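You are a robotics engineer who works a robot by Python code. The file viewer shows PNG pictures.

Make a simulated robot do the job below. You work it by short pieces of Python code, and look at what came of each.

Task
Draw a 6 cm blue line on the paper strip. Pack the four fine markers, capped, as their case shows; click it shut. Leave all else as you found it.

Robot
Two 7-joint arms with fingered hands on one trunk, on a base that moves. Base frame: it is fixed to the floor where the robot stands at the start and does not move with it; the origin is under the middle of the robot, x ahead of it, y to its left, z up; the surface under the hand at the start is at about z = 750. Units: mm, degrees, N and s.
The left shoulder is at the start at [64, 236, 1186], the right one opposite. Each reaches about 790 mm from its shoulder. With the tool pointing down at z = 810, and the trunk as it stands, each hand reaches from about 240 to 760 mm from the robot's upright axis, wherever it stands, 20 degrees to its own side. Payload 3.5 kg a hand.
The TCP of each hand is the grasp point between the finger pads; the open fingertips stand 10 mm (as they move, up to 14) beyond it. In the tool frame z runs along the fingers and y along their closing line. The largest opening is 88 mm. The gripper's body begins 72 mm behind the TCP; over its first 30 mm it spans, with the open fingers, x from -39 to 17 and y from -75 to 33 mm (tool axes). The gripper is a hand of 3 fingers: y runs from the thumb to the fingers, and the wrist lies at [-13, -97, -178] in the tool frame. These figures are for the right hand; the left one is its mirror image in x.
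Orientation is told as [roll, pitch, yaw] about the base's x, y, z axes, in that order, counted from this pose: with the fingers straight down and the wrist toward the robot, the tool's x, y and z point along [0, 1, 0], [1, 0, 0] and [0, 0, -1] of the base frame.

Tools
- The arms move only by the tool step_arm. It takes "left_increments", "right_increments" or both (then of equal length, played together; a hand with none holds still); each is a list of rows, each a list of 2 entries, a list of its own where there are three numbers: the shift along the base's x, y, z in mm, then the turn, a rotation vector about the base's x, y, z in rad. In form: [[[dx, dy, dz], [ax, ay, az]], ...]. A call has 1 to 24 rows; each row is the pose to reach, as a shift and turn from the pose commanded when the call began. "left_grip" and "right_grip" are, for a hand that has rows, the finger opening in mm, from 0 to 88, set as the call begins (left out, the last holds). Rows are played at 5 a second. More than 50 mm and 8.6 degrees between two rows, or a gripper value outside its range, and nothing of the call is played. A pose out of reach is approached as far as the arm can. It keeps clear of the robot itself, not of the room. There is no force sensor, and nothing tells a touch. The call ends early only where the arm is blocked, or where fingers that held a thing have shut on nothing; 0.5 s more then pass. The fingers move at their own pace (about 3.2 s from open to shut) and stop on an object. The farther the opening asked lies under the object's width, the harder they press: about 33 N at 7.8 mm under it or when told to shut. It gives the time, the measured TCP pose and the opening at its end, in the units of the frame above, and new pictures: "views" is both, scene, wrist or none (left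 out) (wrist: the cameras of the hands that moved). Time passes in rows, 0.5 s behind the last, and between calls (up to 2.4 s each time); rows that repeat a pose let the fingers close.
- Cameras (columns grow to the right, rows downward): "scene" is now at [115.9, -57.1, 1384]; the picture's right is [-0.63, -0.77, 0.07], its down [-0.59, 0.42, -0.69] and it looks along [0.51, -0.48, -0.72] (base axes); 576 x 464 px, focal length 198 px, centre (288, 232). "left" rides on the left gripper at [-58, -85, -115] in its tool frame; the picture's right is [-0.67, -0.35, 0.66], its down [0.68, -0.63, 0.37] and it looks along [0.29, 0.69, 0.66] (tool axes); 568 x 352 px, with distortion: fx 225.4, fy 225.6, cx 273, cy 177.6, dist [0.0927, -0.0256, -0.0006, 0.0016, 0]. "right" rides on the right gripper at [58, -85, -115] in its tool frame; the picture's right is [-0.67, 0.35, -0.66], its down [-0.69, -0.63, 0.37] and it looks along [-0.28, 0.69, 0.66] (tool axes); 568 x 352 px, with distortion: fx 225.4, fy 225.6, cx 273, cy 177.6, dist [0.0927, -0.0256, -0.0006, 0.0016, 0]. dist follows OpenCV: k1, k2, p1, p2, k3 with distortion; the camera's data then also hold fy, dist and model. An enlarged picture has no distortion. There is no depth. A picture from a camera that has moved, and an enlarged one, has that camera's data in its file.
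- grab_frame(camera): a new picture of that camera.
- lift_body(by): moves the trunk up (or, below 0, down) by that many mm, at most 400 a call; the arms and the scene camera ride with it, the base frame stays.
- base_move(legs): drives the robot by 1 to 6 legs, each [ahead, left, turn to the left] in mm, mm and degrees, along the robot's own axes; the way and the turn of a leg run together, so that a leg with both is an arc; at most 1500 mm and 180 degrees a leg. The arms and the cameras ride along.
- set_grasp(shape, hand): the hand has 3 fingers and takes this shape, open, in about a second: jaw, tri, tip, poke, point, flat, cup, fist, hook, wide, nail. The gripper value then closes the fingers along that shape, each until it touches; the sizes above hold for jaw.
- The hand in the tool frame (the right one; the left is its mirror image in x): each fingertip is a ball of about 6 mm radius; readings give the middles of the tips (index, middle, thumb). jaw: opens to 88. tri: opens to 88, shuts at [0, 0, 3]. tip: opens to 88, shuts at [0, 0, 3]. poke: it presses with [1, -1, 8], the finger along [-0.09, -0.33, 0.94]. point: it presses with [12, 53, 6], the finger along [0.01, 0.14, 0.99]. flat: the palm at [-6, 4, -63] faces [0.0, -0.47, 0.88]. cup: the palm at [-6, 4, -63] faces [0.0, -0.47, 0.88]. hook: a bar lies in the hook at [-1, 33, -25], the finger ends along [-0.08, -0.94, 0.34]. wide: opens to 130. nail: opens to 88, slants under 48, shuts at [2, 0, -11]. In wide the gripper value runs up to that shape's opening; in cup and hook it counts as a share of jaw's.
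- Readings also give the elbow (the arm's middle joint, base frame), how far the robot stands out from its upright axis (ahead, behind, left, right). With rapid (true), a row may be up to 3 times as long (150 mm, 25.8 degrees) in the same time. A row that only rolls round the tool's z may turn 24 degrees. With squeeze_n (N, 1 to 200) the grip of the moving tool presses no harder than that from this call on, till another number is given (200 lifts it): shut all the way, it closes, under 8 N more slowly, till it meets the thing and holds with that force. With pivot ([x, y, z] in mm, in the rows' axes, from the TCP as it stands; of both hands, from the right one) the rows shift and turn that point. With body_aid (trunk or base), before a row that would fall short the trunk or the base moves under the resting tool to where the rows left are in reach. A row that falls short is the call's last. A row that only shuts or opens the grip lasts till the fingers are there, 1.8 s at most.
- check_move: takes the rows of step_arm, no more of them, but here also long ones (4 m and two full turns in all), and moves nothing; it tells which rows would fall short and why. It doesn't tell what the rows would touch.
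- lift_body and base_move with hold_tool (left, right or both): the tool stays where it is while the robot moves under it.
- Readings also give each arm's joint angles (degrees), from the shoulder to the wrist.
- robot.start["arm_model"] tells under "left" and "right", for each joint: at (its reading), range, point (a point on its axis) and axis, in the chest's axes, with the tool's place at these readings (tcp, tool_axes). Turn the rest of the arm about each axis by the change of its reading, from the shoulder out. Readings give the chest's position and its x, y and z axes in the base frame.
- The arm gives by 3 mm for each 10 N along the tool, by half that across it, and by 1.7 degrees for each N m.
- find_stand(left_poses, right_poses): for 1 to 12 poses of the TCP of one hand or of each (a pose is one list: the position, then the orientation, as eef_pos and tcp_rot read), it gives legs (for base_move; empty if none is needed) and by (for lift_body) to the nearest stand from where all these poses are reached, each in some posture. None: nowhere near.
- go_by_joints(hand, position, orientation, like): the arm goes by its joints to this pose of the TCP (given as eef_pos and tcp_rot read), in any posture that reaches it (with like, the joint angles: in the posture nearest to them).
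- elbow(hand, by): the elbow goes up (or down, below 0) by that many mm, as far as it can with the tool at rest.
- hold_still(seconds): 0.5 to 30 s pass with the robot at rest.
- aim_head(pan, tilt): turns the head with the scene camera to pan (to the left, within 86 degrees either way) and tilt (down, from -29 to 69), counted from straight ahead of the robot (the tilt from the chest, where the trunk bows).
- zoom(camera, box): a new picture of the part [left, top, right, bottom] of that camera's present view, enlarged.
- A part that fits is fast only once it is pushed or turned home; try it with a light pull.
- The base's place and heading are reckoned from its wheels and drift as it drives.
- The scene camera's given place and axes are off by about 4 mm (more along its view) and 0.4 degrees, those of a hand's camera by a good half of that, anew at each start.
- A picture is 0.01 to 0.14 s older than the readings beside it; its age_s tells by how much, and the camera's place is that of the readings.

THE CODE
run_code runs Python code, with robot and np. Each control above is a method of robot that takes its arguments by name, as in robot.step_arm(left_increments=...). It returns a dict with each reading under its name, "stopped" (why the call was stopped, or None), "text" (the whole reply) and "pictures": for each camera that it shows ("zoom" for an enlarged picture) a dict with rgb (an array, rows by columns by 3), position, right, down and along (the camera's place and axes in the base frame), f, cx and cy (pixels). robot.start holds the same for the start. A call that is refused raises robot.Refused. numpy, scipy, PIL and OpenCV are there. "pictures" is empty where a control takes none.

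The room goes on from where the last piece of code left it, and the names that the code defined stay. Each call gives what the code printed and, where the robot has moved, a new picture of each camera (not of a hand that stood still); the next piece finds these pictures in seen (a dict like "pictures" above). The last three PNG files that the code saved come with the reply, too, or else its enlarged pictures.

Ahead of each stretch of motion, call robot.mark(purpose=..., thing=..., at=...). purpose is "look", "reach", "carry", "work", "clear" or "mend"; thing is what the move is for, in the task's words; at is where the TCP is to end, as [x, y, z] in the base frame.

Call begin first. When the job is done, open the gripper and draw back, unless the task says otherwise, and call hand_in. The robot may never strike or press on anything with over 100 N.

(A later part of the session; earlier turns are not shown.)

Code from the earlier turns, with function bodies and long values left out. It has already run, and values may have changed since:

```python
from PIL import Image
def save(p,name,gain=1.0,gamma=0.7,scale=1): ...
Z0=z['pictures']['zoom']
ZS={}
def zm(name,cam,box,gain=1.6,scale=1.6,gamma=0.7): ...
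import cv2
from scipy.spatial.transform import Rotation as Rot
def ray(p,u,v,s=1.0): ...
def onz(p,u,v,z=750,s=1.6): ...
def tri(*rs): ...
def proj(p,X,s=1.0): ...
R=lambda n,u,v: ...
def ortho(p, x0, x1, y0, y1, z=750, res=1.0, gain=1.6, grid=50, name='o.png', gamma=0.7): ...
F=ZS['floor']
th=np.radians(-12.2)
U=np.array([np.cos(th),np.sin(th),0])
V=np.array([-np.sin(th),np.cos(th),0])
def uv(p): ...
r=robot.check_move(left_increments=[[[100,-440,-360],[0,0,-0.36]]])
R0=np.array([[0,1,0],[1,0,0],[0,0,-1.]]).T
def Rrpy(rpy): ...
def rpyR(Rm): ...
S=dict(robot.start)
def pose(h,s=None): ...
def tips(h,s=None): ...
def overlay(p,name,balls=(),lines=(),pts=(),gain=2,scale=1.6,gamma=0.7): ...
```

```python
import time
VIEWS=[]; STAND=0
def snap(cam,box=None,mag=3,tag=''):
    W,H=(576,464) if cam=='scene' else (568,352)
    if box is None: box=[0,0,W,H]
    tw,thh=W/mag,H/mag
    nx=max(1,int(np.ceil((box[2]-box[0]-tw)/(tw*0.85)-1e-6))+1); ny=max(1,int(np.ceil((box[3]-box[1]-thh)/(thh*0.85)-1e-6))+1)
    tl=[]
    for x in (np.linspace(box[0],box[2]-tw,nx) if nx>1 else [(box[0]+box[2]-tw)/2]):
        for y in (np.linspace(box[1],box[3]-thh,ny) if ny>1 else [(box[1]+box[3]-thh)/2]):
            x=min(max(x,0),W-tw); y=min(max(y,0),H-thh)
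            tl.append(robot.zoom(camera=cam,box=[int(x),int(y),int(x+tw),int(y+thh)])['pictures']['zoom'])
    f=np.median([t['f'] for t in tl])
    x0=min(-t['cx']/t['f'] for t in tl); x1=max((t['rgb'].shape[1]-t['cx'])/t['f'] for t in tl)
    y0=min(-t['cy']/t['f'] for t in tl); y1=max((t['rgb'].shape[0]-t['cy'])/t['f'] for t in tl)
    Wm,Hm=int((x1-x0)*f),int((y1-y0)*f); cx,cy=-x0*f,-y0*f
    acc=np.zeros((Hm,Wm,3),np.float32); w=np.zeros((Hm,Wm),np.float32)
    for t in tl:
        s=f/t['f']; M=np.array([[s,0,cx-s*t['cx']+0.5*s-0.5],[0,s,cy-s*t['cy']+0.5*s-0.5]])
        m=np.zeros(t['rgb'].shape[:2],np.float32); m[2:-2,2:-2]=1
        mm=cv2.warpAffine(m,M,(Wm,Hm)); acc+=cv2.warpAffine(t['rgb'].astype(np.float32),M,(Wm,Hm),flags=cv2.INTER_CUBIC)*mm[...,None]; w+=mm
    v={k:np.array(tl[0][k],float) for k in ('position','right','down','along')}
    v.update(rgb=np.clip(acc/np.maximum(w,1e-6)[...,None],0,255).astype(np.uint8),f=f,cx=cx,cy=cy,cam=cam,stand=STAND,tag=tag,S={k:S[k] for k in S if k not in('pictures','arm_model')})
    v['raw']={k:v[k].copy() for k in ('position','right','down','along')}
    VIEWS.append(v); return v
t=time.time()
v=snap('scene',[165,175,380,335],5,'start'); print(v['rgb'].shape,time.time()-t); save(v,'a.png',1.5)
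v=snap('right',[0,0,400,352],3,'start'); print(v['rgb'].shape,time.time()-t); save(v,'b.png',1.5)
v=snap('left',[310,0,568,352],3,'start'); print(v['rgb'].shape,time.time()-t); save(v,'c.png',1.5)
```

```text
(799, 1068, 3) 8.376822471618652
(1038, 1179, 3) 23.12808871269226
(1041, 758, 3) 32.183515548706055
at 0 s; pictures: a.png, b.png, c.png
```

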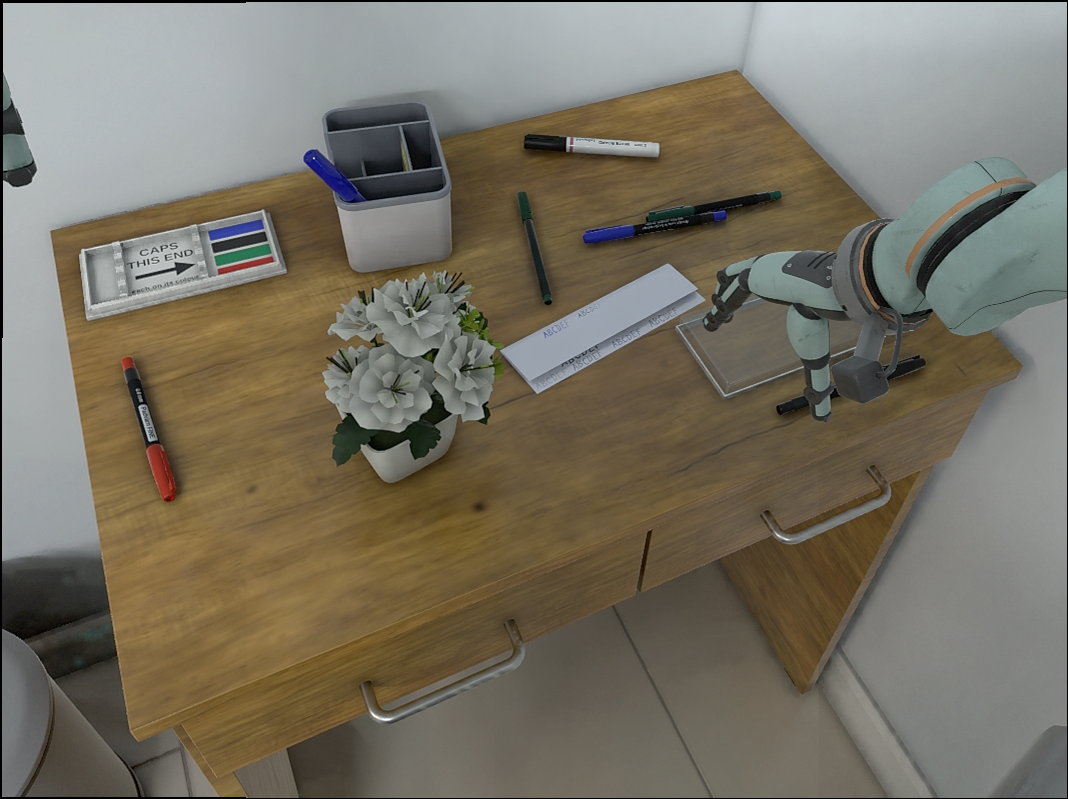

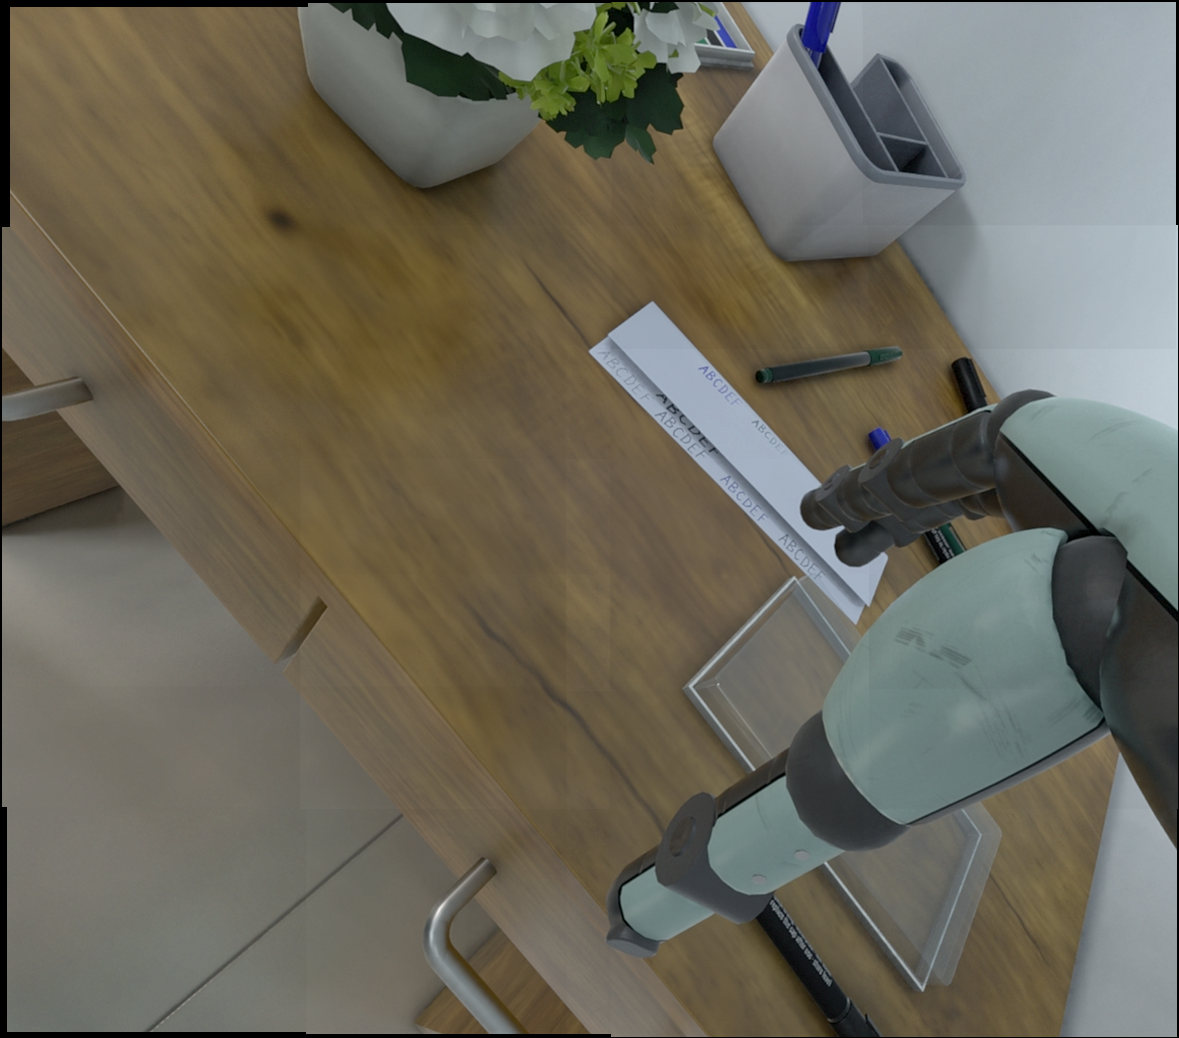

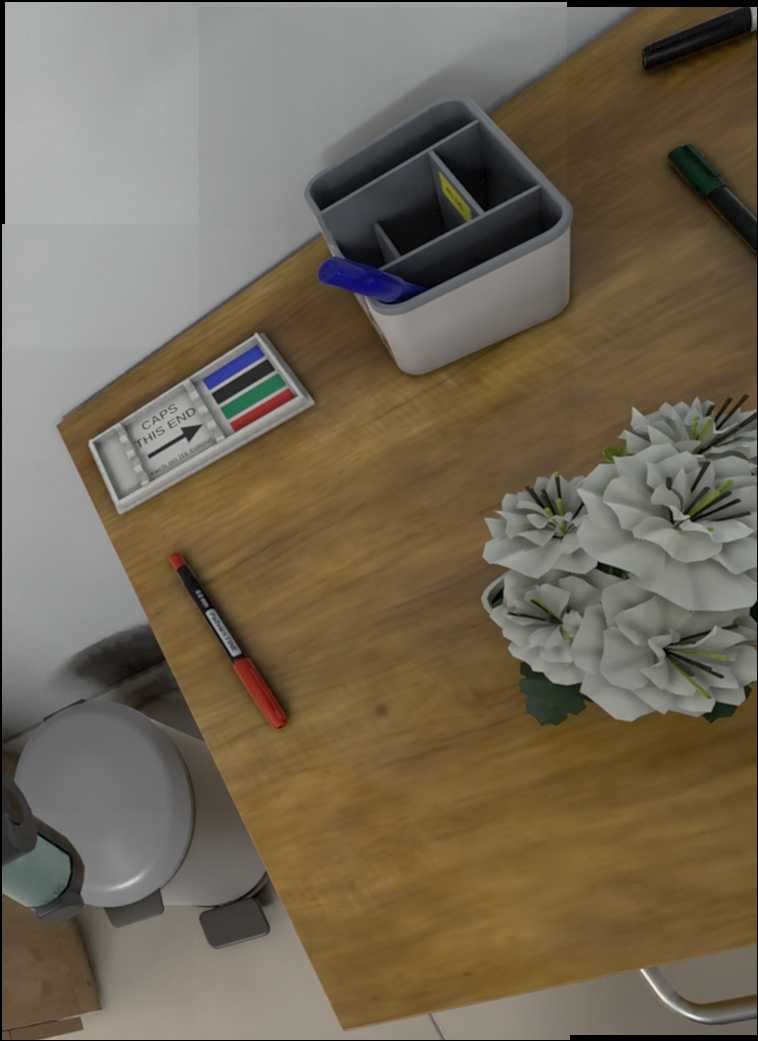

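```python
A_,B_,C_=VIEWS[:3]
T=lambda *a: tri(*[ray(v,x,y) for v,x,y in a])
print('top flower',T((A_,418,312),(C_,680,520)))
print('front flower',T((A_,395,385),(C_,668,652)))
print('left flower',T((A_,364,322),(C_,558,525)))
print('left flower2',T((A_,355,373),(C_,565,622)))
print('leaf',T((A_,338,466),(C_,556,724)))
print('knot',T((A_,251,489),(C_,381,710)), T((A_,479,507),(B_,282,219)))
print('pen top',T((A_,310,156),(C_,327,270)))
print('holder FR top',T((A_,447,188),(C_,570,215),(B_,880,178)))
print('holder BR top',T((A_,424,105),(C_,466,100),(B_,962,181)))
print('holder BL top',T((A_,326,113),(C_,308,188),(B_,880,55)))
print('holder FL bot',onz(A_,358,271,750,1),onz(C_,412,374,750,1))
print('pot',onz(A_,388,483,750,1),onz(A_,447,450,750,1),onz(B_,423,187,750,1),onz(B_,310,80,750,1))
print('leaf R',T((A_,482,318),(B_,650,160)), T((A_,500,360),(B_,570,100)))

AM=robot.start['arm_model']
def fk(h,q):
    m=AM[h]; Rm=np.eye(3); t=np.zeros(3); P=[];AX=[]
    for i in range(7):
        p=Rm@np.array(m['point'][i])+t; a=Rm@np.array(m['axis'][i]); a/=np.linalg.norm(a); P.append(p);AX.append(a)
        Ri=cv2.Rodrigues(a*np.radians(q[i]-m['at'][i]))[0]
        Rm=Ri@Rm; t=Ri@(t-p)+p
    return Rm@np.array(m['tcp'])+t, Rm@np.array(m['tool_axes']).T, np.array(P), np.array(AX)
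def chest(s=None):
    s=s or S
    return np.array(s['chest position']),np.array(s['chest axes']).T
for h in ('left','right'):
    c,Rc=chest(); p,Rm,P,AX=fk(h,S[h+'_joint angles'])
    print(h,Rc@p+c,rpyR(Rc@Rm),P@Rc.T+c)
    print('sh',tri(*[(P[i],AX[i]) for i in range(3)]),'wr',tri(*[(P[i],AX[i]) for i in range(4,7)]), [np.degrees(np.arccos(AX[i]@AX[i+1])).round(1) for i in range(6)])
```

```text
top flower (array([ 509.8, -252.4,  905.6]), [4.5, 4.5])
front flower (array([ 482.7, -218.1,  884.3]), [3.6, 3.6])
left flower (array([ 536.7, -230.1,  889. ]), [0.7, 0.7])
left flower2 (array([ 509.4, -205.5,  879.7]), [2.3, 2.3])
leaf (array([ 492. , -178. ,  820.9]), [0.0, 0.0])
knot (array([ 548.7, -130.7,  764.8]), [1.4, 1.4]) (array([ 439.3, -253.9,  757.2]), [4.4, 4.4])
pen top (array([ 705.9, -277.4,  894.3]), [2.3, 2.3])
holder FR top (array([ 674.5, -380.2,  830.9]), [4.3, 3.7, 1.3])
holder BR top (array([ 778.1, -421.8,  835. ]), [6.2, 3.7, 2.8])
holder BL top (array([ 808.9, -335.2,  838.1]), [10.3, 3.0, 13.2])
holder FL bot [ 711.4 -305.2  750. ] [ 704.2 -297.7  750. ]
pot [ 504.6 -215.3  750. ] [ 503.7 -265.8  750. ] [ 497.3 -257.7  750. ] [ 495.2 -207.3  750. ]
leaf R (array([ 533.1, -318.6,  825.9]), [9.4, 9.4]) (array([ 480.1, -299.6,  848.5]), [5.2, 5.2])
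left [ 516.7  -71.4 1134.6] [-0.1 -0.  -0. ] [[  42.5  173.2 1172.5]
 [  63.6  235.9 1185.6]
 [ 134.3  193.3 1149. ]
 [ 305.9   82.4 1089.4]
 [ 357.    29.1 1150.7]
 [ 419.7  -58.6 1312.4]
 [ 452.9  -58.6 1268.5]]
sh (array([ 47.8, 240.1,  18.2]), [10.8, 9.5, 2.9]) wr (array([396.5, -55.9, 182.4]), [0.0, 0.0, 0.0]) [np.float64(90.0), np.float64(90.0), np.float64(90.0), np.float64(90.0), np.float64(60.0), np.float64(60.0)]
right [ 354.9 -430.4  873.6] [-0.1 -0.   0.1] [[  42.5 -172.8 1172.6]
 [  33.2 -239.4 1176. ]
 [  31.4 -327.5 1196.1]
 [  50.5 -537.1 1226.4]
 [ 125.4 -524.5 1167.8]
 [ 257.9 -442.8 1051.4]
 [ 291.1 -442.8 1007.5]]
sh (array([  30.7, -234.7,    9.3]), [13.2, 6.7, 6.6]) wr (array([ 264.8, -440.7,  -94.3]), [0.0, 0.0, 0.0]) [np.float64(90.0), np.float64(90.0), np.float64(90.0), np.float64(90.0), np.float64(60.0), np.float64(60.0)]
at 0 s; pictures: none, as the robot has not moved
```

```python
def seg(a,b,r,r2=None,step=None):
    a=np.array(a,float);b=np.array(b,float); r2=r if r2 is None else r2
    n=max(2,int(np.linalg.norm(b-a)/(step or 0.8*min(r,r2)))+1)
    return [(*(a+(b-a)*t),r+(r2-r)*t) for t in np.linspace(0,1,n)]
Wt=np.array([-13,-97,-178.]); At=np.array([0,0.688,0.726])
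def hand_model(h,g):
    k=g/88; y=6+g/2
    B=[]
    for xt,xk in ((5.5,7),(-9,-13)):
        pip=np.array([xk,32+20*k,-22-10*k])
        B+=seg([xt,y,3],pip,6.5,8)+seg(pip,[xk,24,-62],9,11)
    mcp=np.array([0,-27-15*k,-40-5*k])
    B+=seg([0,-y,2],mcp,6.5,10)+seg(mcp,[-2,-22,-82],12,16)
    B+=seg([-5,15,-72],Wt+95*At,20,27)
    B+=seg(Wt+68*At,Wt+0*At,42,48)
    B+=[(61,-93,-123,22)]+seg([61,-93,-123],Wt+70*At,9)
    B=np.array(B)
    if h=='left': B[:,0]*=-1
    return B
def hand_world(h,p,Rm,g):
    B=hand_model(h,g); return np.c_[B[:,:3]@Rm.T+p,B[:,3]]
p,Rm=pose('right')
z=robot.zoom(camera='scene',box=[296,190,392,267])['pictures']['zoom']
z2=dict(z); z2['position']=z['position']+7*z['down']-1*z['right']
overlay(z2,'m.png',balls=[(b[:3],b[3]) for b in hand_world('right',p,Rm,88)],gain=1.6)
z=robot.zoom(camera='scene',box=[30,45,240,220])['pictures']['zoom']
z2=dict(z); z2['position']=z['position']+5*z['down']-1*z['right']
p,Rm=pose('left')
overlay(z2,'m2.png',balls=[(b[:3],b[3]) for b in hand_world('left',p,Rm,88)],gain=1.6)
Rz=lambda d:Rot.from_euler('z',d,degrees=True).as_matrix()
Ry=lambda d:Rot.from_euler('y',d,degrees=True).as_matrix()
Rx=lambda d:Rot.from_euler('x',d,degrees=True).as_matrix()
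def Rt(yaw,fwd=0,roll=0): # fwd: fingers lean forward (about tool x); roll: tool +x raised
    return Rz(yaw)@Rx(roll)@Ry(-fwd)@R0
P6=lambda p,Rm:[*map(float,p),*map(float,rpyR(Rm))]
Rd=Rt(-60,20,50)
LP=[P6(np.array([535,y,750])+67*Rd[:,0],Rd) for y in (-460,-400)]+[P6([820,-185,780],Rt(-14)),P6([650,-95,760],Rt(-99))]
RP=[P6([616,-512,760],Rt(-21)),P6([600,-585,760],Rt(-20)),P6([357,-567,760],Rt(-15)),P6([810,-188,780],Rt(-14)),P6([535,-530,765],Rt(30,35))]
print(robot.find_stand(left_poses=LP,right_poses=RP)['text'])
print(robot.find_stand(left_poses=LP,right_poses=RP[:3]+RP[4:])['text'])
```

```text
legs: None
by: None
legs: [[150.0, -150.0, 0.0], [0.0, 0.0, -15.0]]
by: -100.0
at 0 s; pictures: scene, m.png, m2.png
```

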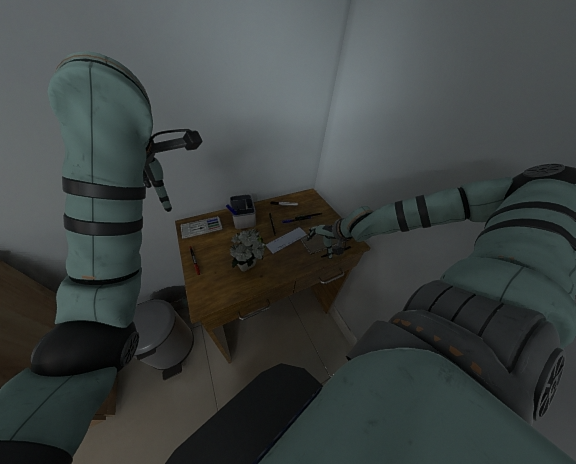

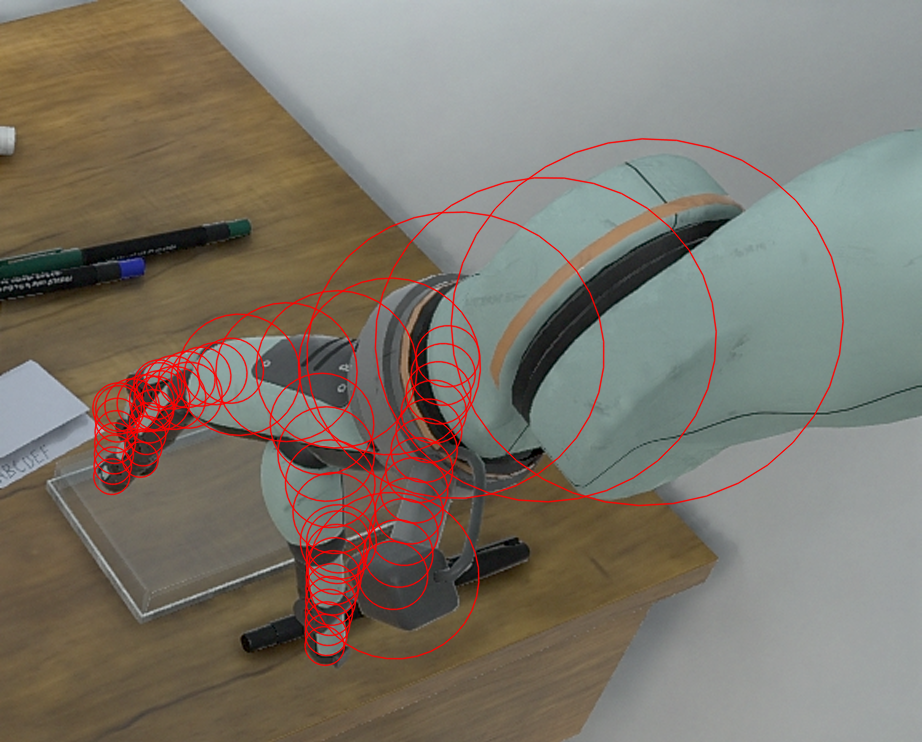

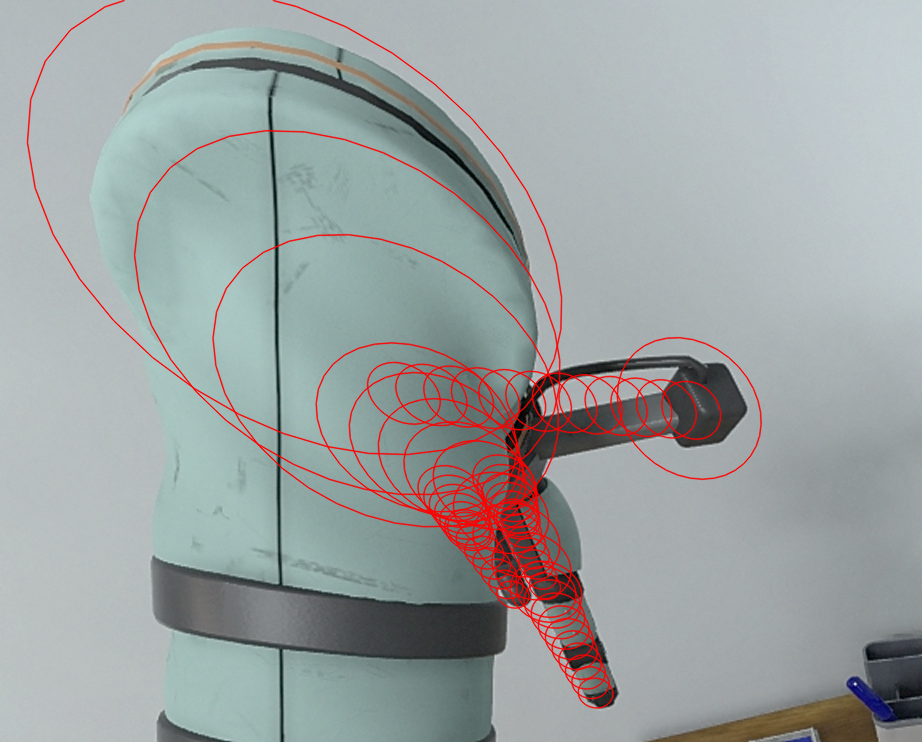

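```python
def hand_model(h,g):
    k=g/88; y=6+g/2
    B=[]
    for xt,xk in ((5.5,7),(-9,-13)):
        pip=np.array([xk,32+20*k,-22-10*k])
        B+=seg([xt,y,3],pip,6.2,8)+seg(pip,[xk,24,-62],9,11)
    mcp=np.array([3,-27-13*k,-40-5*k])
    B+=seg([0,-y,2],mcp,6.2,10)+seg(mcp,[4,-25,-76],13,17)
    B+=seg([-5,15,-72],Wt+95*At,20,24)
    B+=seg(Wt+76*At,Wt+0*At,38,47)
    B+=[(60,-91,-121,20)]+seg([60,-91,-121],Wt+76*At,9)+[(52,-88,-140,10)]
    B=np.array(B)
    if h=='left': B[:,0]*=-1
    return B
def ik(h,q0,p,Rm,ch,iters=60,qref=None):
    c,Rc=ch; pc=Rc.T@(np.array(p)-c); Rcc=Rc.T@Rm
    q=np.array(q0,float); rg=np.array(AM[h]['range'])
    for it in range(iters):
        pp,RR,P,AX=fk(h,q)
        e=np.r_[(pc-pp)/200,cv2.Rodrigues(Rcc@RR.T)[0].ravel()]
        if np.linalg.norm(e)<1e-3: break
        J=np.r_[np.cross(AX,pp-P).T/200,AX.T]
        for _ in range(3):
            dq=J.T@np.linalg.solve(J@J.T+1e-3*np.eye(6),e)
            bad=((q<=rg[:,0]+1e-6)&(dq<0))|((q>=rg[:,1]-1e-6)&(dq>0))
            if not bad.any(): break
            J[:,bad]=0
        m=np.abs(dq).max()
        if m>0.3: dq*=0.3/m
        q=np.clip(q+np.degrees(dq),rg[:,0],rg[:,1])
    return q,np.linalg.norm(e)*200
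def arm_pts(h,q,ch):
    c,Rc=ch; P=fk(h,q)[2]@Rc.T+c; return P[1],P[3],P[5]
def chest_at(u,v,head,dz):
    c0,Rc0=chest(robot.start)
    return u*U+v*V+Rz(head)@np.array([5.4,0,c0[2]+dz]),Rz(head)@Rc0
rng=np.random.default_rng(0)
def sols(h,p,Rm,ch,n=40):
    rg=np.array(AM[h]['range']); out=[]
    for i in range(n):
        q,e=ik(h,rg[:,0]+(0.15+0.7*rng.random(7))*(rg[:,1]-rg[:,0]),p,Rm,ch)
        if e<1: out.append(q)
    return out
def interp(p0,R0_,p1,R1,ds=40,da=7):
    rv=Rot.from_matrix(R1@R0_.T).as_rotvec()
    n=max(1,int(np.ceil(max(np.linalg.norm(np.array(p1)-p0)/ds,np.degrees(np.linalg.norm(rv))/da))))
    return [(p0+(np.array(p1)-p0)*t,Rot.from_rotvec(rv*t).as_matrix()@R0_) for t in np.arange(1,n+1)/n]
def simseq(h,q,ch,keys):
    c,Rc=ch; p,Rm,_,_=fk(h,q); p=Rc@p+c; Rm=Rc@Rm
    for n,p1,R1 in keys:
        em=0; vmin=1e9
        for pp,RR in interp(p,Rm,p1,R1):
            q,e=ik(h,q,pp,RR,ch); em=max(em,e); vmin=min(vmin,arm_pts(h,q,ch)[1]@V)
        p,Rm=np.array(p1,float),R1
        print(f'{n:10s} err {em:5.1f}',q.round(0),'elbow',arm_pts(h,q,ch)[1].round(0),'vmin',round(vmin))
    return q
for st in [(170,-10,-24,-110),(170,-60,-20,-110)]:
    print(st, (st[0]*U+st[1]*V))
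    ch=chest_at(*st)
    simseq('right',S['right_joint angles'],ch,[('blue',[616,-512,760],Rt(-21)),('hand',[500,-400,900],Rt(40,20)),('hold',[535,-530,765],Rt(30,35)),('green',[600,-585,760],Rt(-20)),('black',[357,-567,760],Rt(-15)),('up',[500,-400,1000],Rt(-15)),('up2',[700,-190,1000],Rt(-15)),('case',[810,-188,780],Rt(-14))])
    simseq('left',S['left_joint angles'],ch,[('hand',[535,-440,900],Rt(-140,20)),('draw',np.array([535,-460,750])+67*Rd[:,0],Rd),('up',[600,-300,1000],Rt(-60)),('case',[820,-185,780],Rt(-14)),('red',[650,-95,760],Rt(-99))])
```

```text
(170, -10, -24, -110) [164.  -45.7   0. ]
blue       err   0.2 [ 50.  48. -41.  87.  61. -75.  60.] elbow [ 237. -530.  934.] vmin -552
hand       err   0.0 [ 35.  72. -24. 117. 116. -55. -13.] elbow [ 116. -577.  991.] vmin -540
hold       err   0.1 [ 22.  49. -11.  80. 133. -59. -60.] elbow [ 120. -521.  877.] vmin -535
green      err   0.1 [ 52.  56. -45.  79.  70. -62.  46.] elbow [ 219. -552.  964.] vmin -519
black      err   0.1 [  7.  99. -33. 122.  55. -32.  59.] elbow [  19. -568. 1093.] vmin -555
up         err   0.0 [  74.   72.  -41.  127.  106. -107.   94.] elbow [ 204. -576. 1093.] vmin -554
up2        err   0.0 [  98.   20.  -57.   77.   90. -110.   99.] elbow [ 415. -380. 1100.] vmin -499
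case       err  18.7 [ 89.  -5. -78.  25.  72. -59.  67.] elbow [ 423. -266. 1012.] vmin -275
hand       err  10.4 [  87.  -16.   12.   26.   88. -108.  -45.] elbow [ 486. -100. 1020.] vmin 5
draw       err   0.1 [ 52. -23. -43.  58. -21. -73.  32.] elbow [399. -68. 876.] vmin 3
up         err   0.2 [  70.  -23.    7.   93.   58. -153.   54.] elbow [447. -93. 942.] vmin 3
case       err   0.0 [ 54.   6.  -7.  67.  26. -94.  58.] elbow [528.  41. 882.] vmin 25
red        err   0.0 [  31.   23.   -8.  101.   96. -115.   -6.] elbow [488. 180. 821.] vmin 164
(170, -60, -20, -110) [153.5 -94.6   0. ]
blue       err   0.1 [ 47.  49. -41.  94.  59. -81.  71.] elbow [ 247. -575.  926.] vmin -603
hand       err   0.0 [ 34.  75. -27. 126. 104. -47.  -1.] elbow [ 134. -632. 1004.] vmin -589
hold       err   0.1 [ 14.  52. -12.  92. 127. -47. -57.] elbow [ 104. -573.  878.] vmin -588
green      err   0.2 [ 45.  56. -39.  89.  64. -70.  57.] elbow [ 219. -597.  946.] vmin -574
black      err   0.1 [-10.  97. -17. 131.  45. -41.  75.] elbow [  24. -621. 1087.] vmin -603
up         err   0.1 [  76.   69.  -41.  132.  109. -117.  109.] elbow [ 250. -614. 1092.] vmin -604
up2        err   0.0 [  98.   16.  -55.   74.   89. -115.  104.] elbow [ 432. -392. 1094.] vmin -522
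case       err  25.1 [ 92. -17. -72.   2.  71. -54.  58.] elbow [ 413. -234. 1016.] vmin -284
hand       err   0.1 [  89.  -12.   -5.   22.  108. -109.  -47.] elbow [ 487. -122. 1029.] vmin -17
draw       err   0.1 [ 44. -20. -45.  71. -20. -73.  23.] elbow [379. -74. 846.] vmin 0
up         err   0.1 [  68.  -23.    8.   98.   70. -164.   60.] elbow [ 437. -119.  935.] vmin -24
case       err   0.1 [ 54.   9.  -9.  67.  30. -92.  54.] elbow [516.  29. 883.] vmin 10
red        err   0.0 [  32.   27.   -9.   98.  101. -114.  -10.] elbow [473. 170. 832.] vmin 150
at 0 s; pictures: none, as the robot has not moved
```

```python
def probe(x,y,hd):
    Ls=[];Rs=[]
    for az in (-25,10,50,85):
        for sg,L in ((1,Ls),(-1,Rs)):
            p=np.array([50,sg*236,1100])+Rz(sg*az)@np.array([745,0,0])
            L.append(P6(np.array([x,y,0])+Rz(hd)@p,Rt(hd+sg*az,55)))
    r=robot.find_stand(left_poses=Ls,right_poses=Rs); print((x,y,hd),r['legs'],r['by'])
for a in [(0,0,0),(75,0,-30),(150,0,-30),(150,0,-45),(150,-75,-45),(150,-75,-30),(225,0,-15),(225,0,-45),(300,0,-15),(375,0,-15)]:
    probe(*a)
```

```text
(0, 0, 0) None None
(75, 0, -30) None None
(150, 0, -30) None None
(150, 0, -45) None None
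(150, -75, -45) None None
(150, -75, -30) None None
(225, 0, -15) None None
(225, 0, -45) None None
(300, 0, -15) None None
(375, 0, -15) None None
at 0 s; pictures: scene
```

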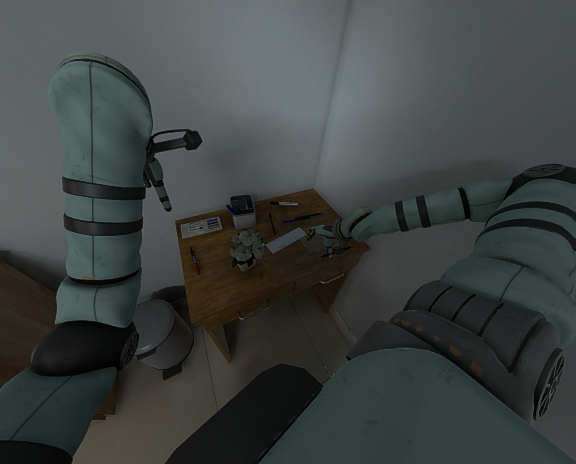

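```python
def upd(r,show=True):
    for k in r:
        if k not in ('pictures',): S[k]=r[k]
    if r.get('stopped'): print('STOPPED',r['stopped'])
    if show: print(r['text'])
    return r
robot.mark(purpose='reach',thing='blue fine marker',at=[616,-512,760])
upd(robot.lift_body(by=-70,hold_tool='right'))
z=robot.zoom(camera='scene',box=[100,230,390,464])['pictures']['zoom']; ZS['floor2']=z; save(z,'a.png',2.2,scale=1.6)
```

```text
clock: 1.8
left_eef_pos: [539.8, -73.7, 1016.5]
left_tcp_rot: [0.0, 4.6, 0.0]
left_gripper_width: 87.9
left_shape: jaw
left_fingertips: [[-5.3, 49.4, 1.7], [9.2, 49.8, 3.0], [-0.3, -50.4, 1.0]]
left_joint angles: [78.7, -15.9, -7.4, 83.2, 61.8, -164.1, 105.1]
left_elbow: [322.3, 83.2, 991.6]
right_eef_pos: [356.0, -432.2, 872.3]
right_tcp_rot: [0.2, 0.2, 0.1]
right_gripper_width: 87.7
right_shape: jaw
right_fingertips: [[5.8, 48.9, 2.6], [-9.0, 50.5, 3.1], [-0.4, -50.5, 1.4]]
right_joint angles: [-57.3, 87.3, 47.6, 131.3, 73.4, -45.9, 51.6]
right_elbow: [1.7, -531.1, 1146.8]
trunk travel left (down, up): [-182.0, 273.0]
robot x, y, heading: [-0.0, -2.1, 0.0]
stands out: [605.0, 230.0, 318.0, 599.0]
chest position: [31.4, -2.3, 1103.6]
chest axes: [[0.9805, 0.0004, -0.1966], [0.0001, 1.0, 0.0022], [0.1966, -0.0022, 0.9805]]
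head pan, tilt: [-39.2, 40.9]
the left hand was carried 19.0 mm aside
at 2 s; pictures: scene, left, a.png
```

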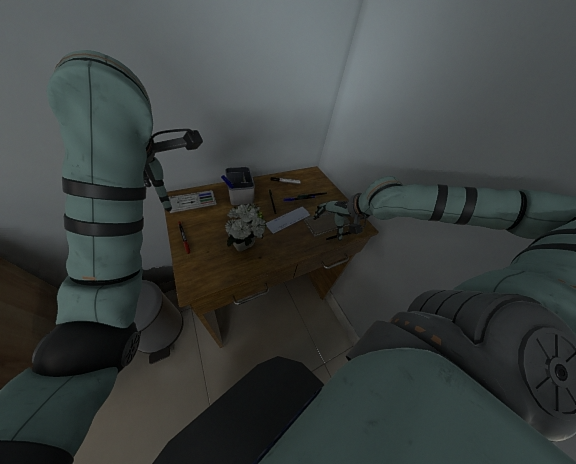

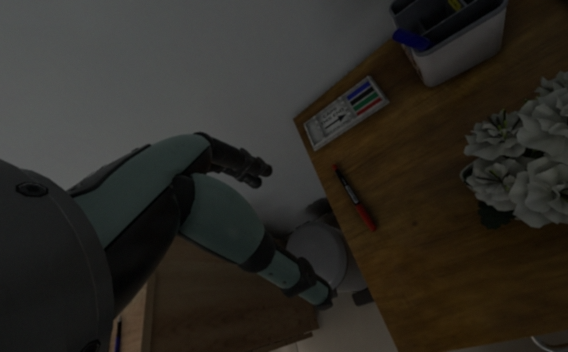

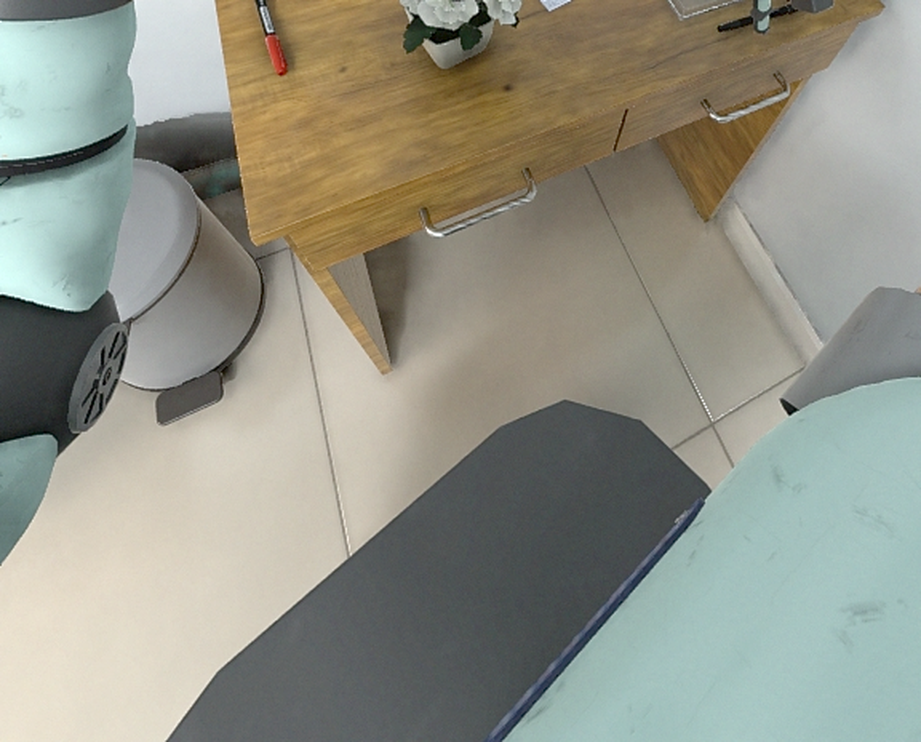

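```python
F2=ZS['floor2']
for a,b in [((575,423),(565,400)),((512,452),(499,428)),((648,439),(641,421)),((240,695),(218,672)),((412,423),(386,374)),((718,266),(708,222))]:
    print(tri(ray(F,*a,1.6),ray(F2,*b,1.6)))
for a in [(722,222),(808,362)]: print(uv(onz(F2,*a,0)))
for a in [(731,197),(823,343)]: print([uv(onz(F2,*a,z)) for z in (60,80,100)])
v=snap('scene',[160,160,380,320],5,'low')
v=snap('left',[280,0,568,352],3,'low')
save(v,'c.png',1.5)
```

```text
(array([ 196.5, -152. ,  706.7]), [4.9, 4.9])
(array([210.3, -95.6, 733.9]), [2.6, 2.6])
(array([ 146.9, -200.8,  675.9]), [7.0, 7.0])
(array([214.8, 124.5, 695.2]), [8.4, 8.4])
(array([436.8, -29.3, 120.4]), [0.7, 0.7])
(array([ 296. , -619.7,  156.8]), [0.4, 0.4])
[ 442.7 -643.5    0. ]
[ 144.7 -645.2    0. ]
[array([ 467.6, -663.7,   60. ]), array([ 462.7, -653.3,   80. ]), array([ 457.9, -643. ,  100. ])]
[array([ 158.4, -663.4,   60. ]), array([ 158.6, -653.1,   80. ]), array([ 158.7, -642.8,  100. ])]
at 2 s; pictures: c.png
```

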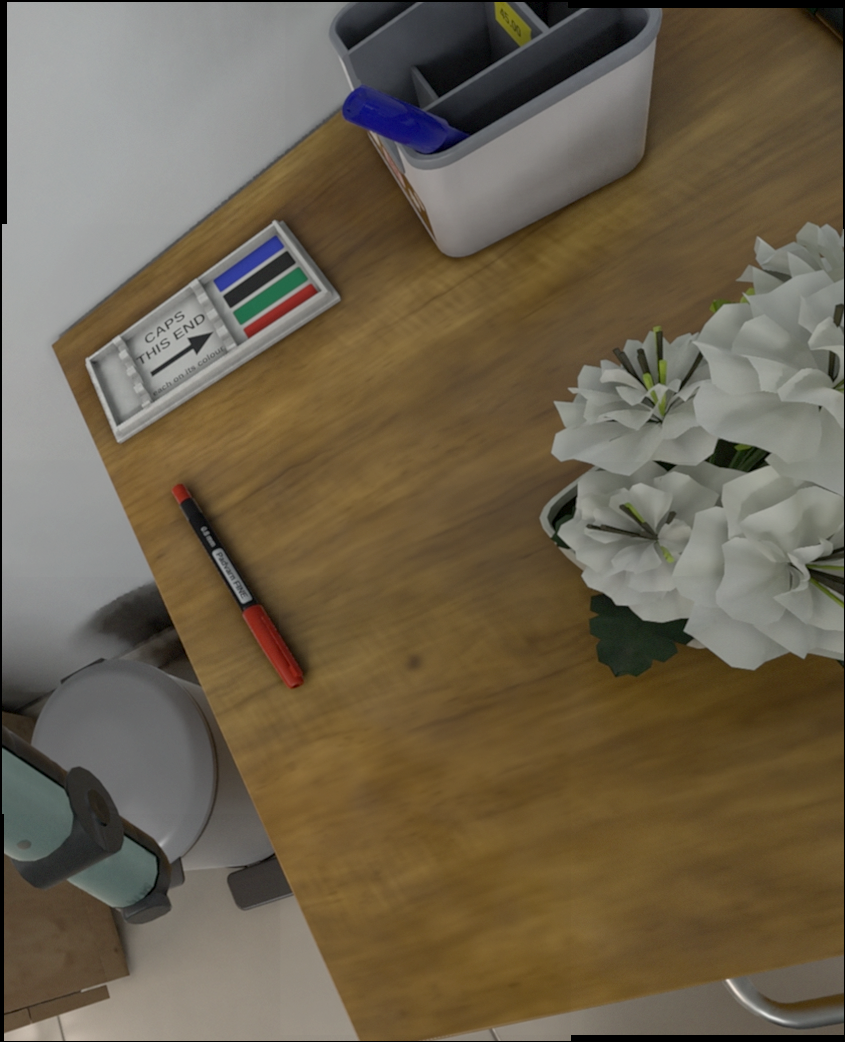

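```python
from scipy.optimize import brentq, least_squares
for FF,pts in ((F,[(512,452),(240,695),(575,423),(648,439)]),(F2,[(499,428),(218,672),(565,400),(641,421)])):
    z=brentq(lambda z:onz(FF,*pts[0],z)[1]+onz(FF,*pts[1],z)[1]+4.2,0,1200)
    print(FF['position'],z,[onz(FF,*p,z)[:2] for p in pts])
    for z in (600,700,800): print(z,[onz(FF,*p,z)[:2] for p in pts])
print('handle',T((A_,776,537),(B_,433,935)),uv(T((A_,776,537),(B_,433,935))[0]))
```

```text
[ 115.9  -57.1 1384. ] 867.2274693276804 [array([191. , -89.8]), array([191.3,  85.6]), array([ 177.7, -133.3]), array([ 139. , -167.2])]
600 [array([ 229.8, -106.7]), array([230.4, 159.4]), array([ 209.7, -172.7]), array([ 151. , -224.1])]
700 [array([ 215.2, -100.4]), array([215.8, 131.8]), array([ 197.7, -158. ]), array([ 146.5, -202.8])]
800 [array([200.7, -94.1]), array([201.2, 104.2]), array([ 185.8, -143.2]), array([ 142. , -181.5])]
[ 158.8  -56.9 1301.2] 806.1898419863298 [array([203.7, -88.4]), array([203.4,  84.2]), array([ 189.9, -132. ]), array([ 148.9, -165.2])]
600 [array([ 222.4, -101.6]), array([221.9, 143. ]), array([ 202.8, -163.2]), array([ 144.8, -210.4])]
700 [array([213.3, -95.2]), array([212.9, 114.5]), array([ 196.5, -148.1]), array([ 146.8, -188.5])]
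800 [array([204.2, -88.8]), array([203.9,  86. ]), array([ 190.2, -132.9]), array([ 148.8, -166.6])]
handle (array([ 307.7, -448.8,  699.4]), [6.6, 6.6]) [ 395.6 -373.7  699.4]
at 2 s; pictures: none, as the robot has not moved
```

```python
robot.mark(purpose='reach',thing='blue fine marker',at=[616,-512,760])
upd(robot.base_move(legs=[[128,-5,-36]],hold_tool='both'))
STAND=1
robot.mark(purpose='look',thing='blue fine marker and paper strip',at=S['right_eef_pos'])
upd(robot.aim_head(pan=-10,tilt=41))
v=snap('scene',[130,130,400,300],5,'A'); save(v,'a.png',1.5)
```

```text
clock: 2.2
left_eef_pos: [539.9, -73.7, 1015.9]
left_tcp_rot: [0.0, 4.6, 0.0]
left_gripper_width: 87.9
left_shape: jaw
left_fingertips: [[-5.3, 49.4, 1.7], [9.2, 49.8, 3.0], [-0.3, -50.4, 1.0]]
left_joint angles: [78.7, -15.9, -7.4, 83.1, 61.9, -164.0, 105.1]
left_elbow: [322.3, 83.2, 991.6]
right_eef_pos: [356.4, -432.9, 872.4]
right_tcp_rot: [0.2, 0.2, 0.1]
right_gripper_width: 87.7
right_shape: jaw
right_fingertips: [[5.8, 48.9, 2.6], [-9.0, 50.5, 3.1], [-0.4, -50.5, 1.4]]
right_joint angles: [-57.2, 87.4, 47.5, 131.3, 73.4, -45.8, 51.6]
right_elbow: [2.3, -531.8, 1146.1]
trunk travel left (down, up): [-183.0, 272.0]
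robot x, y, heading: [-0.0, -2.1, 0.0]
stands out: [606.0, 230.0, 318.0, 600.0]
chest position: [31.8, -2.4, 1103.6]
chest axes: [[0.9804, 0.0004, -0.197], [0.0, 1.0, 0.0022], [0.197, -0.0022, 0.9804]]
head pan, tilt: [-39.2, 40.9]
cut short: leg 1
clock: 3.6
left_eef_pos: [539.8, -73.8, 1015.8]
left_tcp_rot: [0.0, 4.6, 0.0]
left_gripper_width: 87.9
left_shape: jaw
left_fingertips: [[-5.3, 49.4, 1.7], [9.2, 49.8, 3.0], [-0.3, -50.4, 1.0]]
left_joint angles: [78.7, -15.9, -7.5, 83.1, 61.9, -164.0, 105.0]
left_elbow: [322.3, 83.2, 991.6]
right_eef_pos: [356.4, -432.9, 872.2]
right_tcp_rot: [0.2, 0.2, 0.1]
right_gripper_width: 87.7
right_shape: jaw
right_fingertips: [[5.8, 48.9, 2.6], [-9.0, 50.5, 3.1], [-0.4, -50.5, 1.4]]
right_joint angles: [-57.2, 87.4, 47.5, 131.3, 73.3, -45.8, 51.7]
right_elbow: [2.3, -531.8, 1146.1]
trunk travel left (down, up): [-183.0, 272.0]
robot x, y, heading: [-0.0, -2.1, 0.0]
stands out: [605.0, 230.0, 318.0, 600.0]
chest position: [31.7, -2.3, 1103.6]
chest axes: [[0.9804, 0.0004, -0.1969], [0.0, 1.0, 0.0022], [0.1969, -0.0022, 0.9804]]
head pan, tilt: [-10.0, 41.1]
at 4 s; pictures: scene, a.png
```

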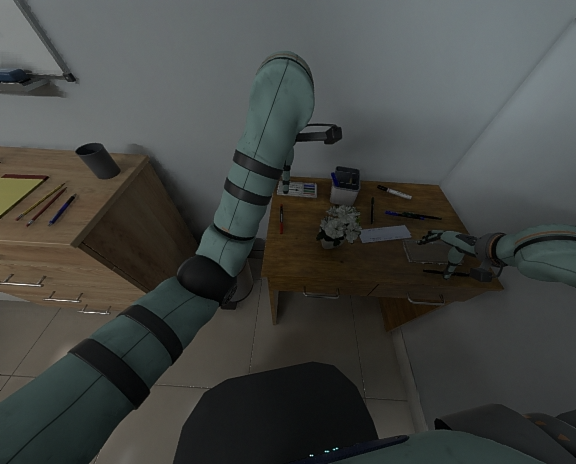

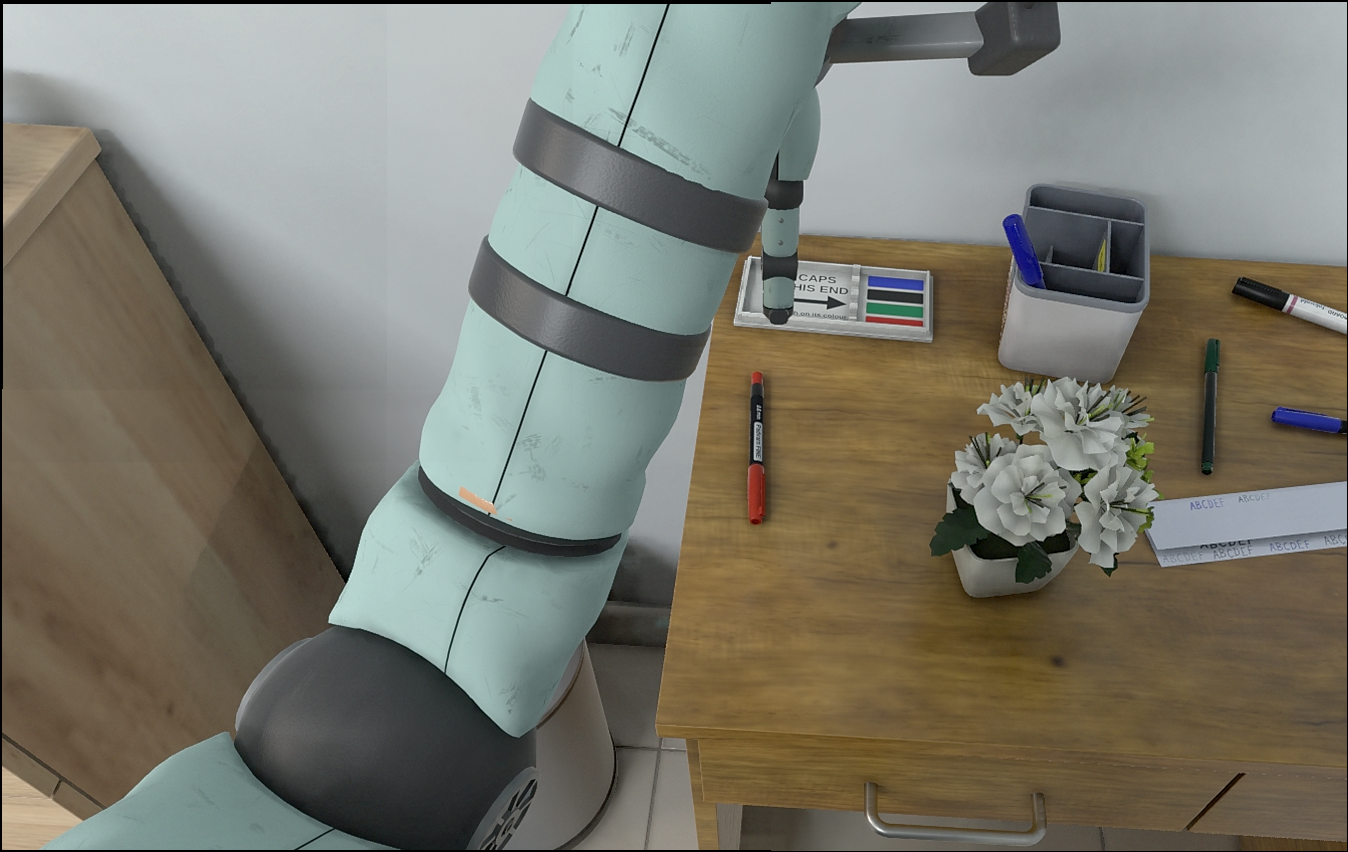

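```python
VIEWS[-1]['stand']=0; STAND=0
def chest_from(x,y,hd,s=None):
    s=s or S
    c,Rc=chest(s); x0,y0,h0=s['robot x, y, heading']
    return np.array([x,y,0])+Rz(hd-h0)@(c-np.array([x0,y0,0])),Rz(hd-h0)@Rc
q=S['right_joint angles']; p,Rm=pose('right'); ok=True
for t in np.linspace(0.1,1,10):
    ch=chest_from(118*t,-2-44*t*t,-36*t); q,e=ik('right',q,p,Rm,ch); print(q,round(e,1),uv(arm_pts('right',q,ch)[1])); ok&=e<1 and q[0]>-64
if ok:
    robot.mark(purpose='reach',thing='blue fine marker',at=[616,-512,760])
    upd(robot.base_move(legs=[[128,-5,-36]],hold_tool='right'))
    STAND=1
```

```text
[-54.9  93.   44.7 130.4  72.3 -43.5  53. ] 0.0 [ 121.8 -522.6 1155.8]
[-52.9  98.5  42.6 130.5  70.7 -41.6  55.6] 0.0 [ 127.6 -524.1 1165.6]
[-51.3 104.4  40.8 130.5  68.5 -39.3  58.7] 0.0 [ 134.5 -524.3 1177.7]
[-50.3 110.5  39.6 130.5  65.9 -36.6  62.4] 0.0 [ 142.1 -523.1 1191. ]
[-50.3 116.6  39.6 130.4  63.  -34.1  66.3] 0.0 [ 149.7 -520.9 1203.6]
[-51.  122.3  40.7 130.3  60.3 -32.2  70. ] 0.0 [ 156.4 -518.8 1213.7]
[-52.1 127.5  42.6 130.1  58.1 -31.   73.2] 0.0 [ 161.7 -517.4 1220.8]
[-53.3 132.2  44.9 129.9  56.4 -30.4  75.7] 0.0 [ 165.7 -517.  1225.5]
[-54.3 136.6  47.3 129.8  55.3 -30.1  77.8] 0.0 [ 168.9 -517.3 1228.6]
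[-55.1 140.7  49.6 129.7  54.4 -30.1  79.4] 0.0 [ 171.6 -518.2 1230.5]
clock: 9.5
left_eef_pos: [507.8, -424.8, 1017.2]
left_tcp_rot: [0.0, 4.7, -36.7]
left_gripper_width: 87.9
left_shape: jaw
left_fingertips: [[-5.3, 49.4, 1.7], [9.2, 49.8, 3.0], [-0.3, -50.4, 1.0]]
left_joint angles: [78.8, -16.1, -7.3, 83.2, 61.8, -164.3, 105.2]
left_elbow: [427.2, -171.2, 991.1]
right_eef_pos: [352.3, -434.4, 871.3]
right_tcp_rot: [0.1, 0.2, -0.6]
right_gripper_width: 87.7
right_shape: jaw
right_fingertips: [[5.8, 48.9, 2.6], [-9.0, 50.5, 3.1], [-0.4, -50.5, 1.4]]
right_joint angles: [-54.7, 140.5, 50.1, 130.4, 55.2, -31.2, 79.6]
right_elbow: [51.9, -542.2, 1231.4]
trunk travel left (down, up): [-182.0, 272.0]
robot x, y, heading: [122.9, -43.1, -36.7]
stands out: [606.0, 259.0, 319.0, 516.0]
chest position: [145.4, -64.8, 1101.7]
chest axes: [[0.7867, -0.5845, -0.1986], [0.5966, 0.8025, 0.0015], [0.1585, -0.1197, 0.9801]]
head pan, tilt: [-10.0, 41.1]
at 9 s; pictures: scene, right, left
```

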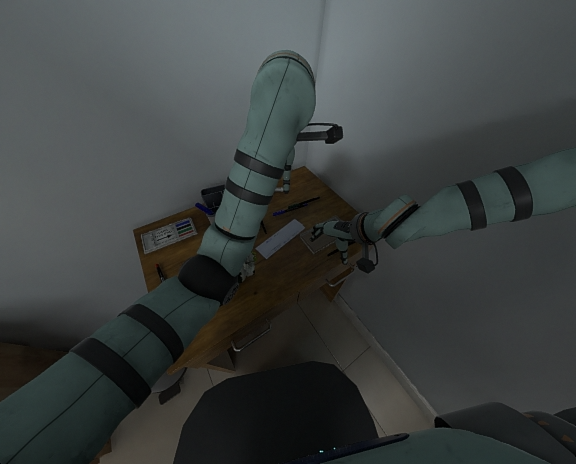

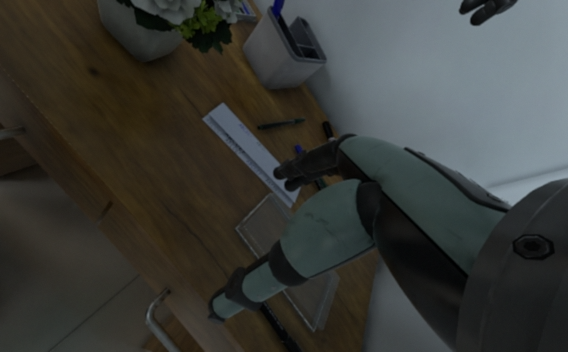

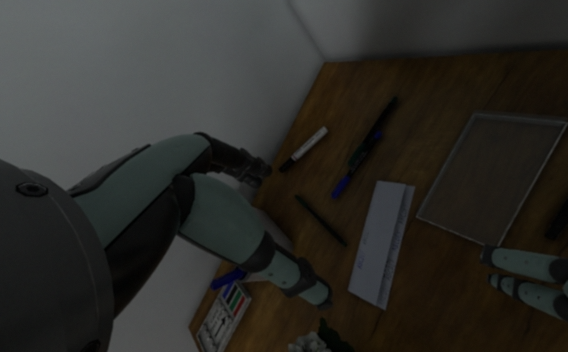

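```python
v=snap('scene',[125,160,385,340],5,'A'); save(v,'a.png',1.5)
v=snap('left',[180,40,568,352],3,'A'); save(v,'c.png',2.5)
v=snap('right',[0,0,530,352],3,'A'); save(v,'b.png',1.5)
print([(i,v['cam'],v['tag'],v['stand']) for i,v in enumerate(VIEWS)])
```

```text
[(0, 'scene', 'start', 0), (1, 'right', 'start', 0), (2, 'left', 'start', 0), (3, 'scene', 'low', 0), (4, 'left', 'low', 0), (5, 'scene', 'A', 0), (6, 'scene', 'A', 1), (7, 'left', 'A', 1), (8, 'right', 'A', 1)]
at 9 s; pictures: a.png, c.png, b.png
```

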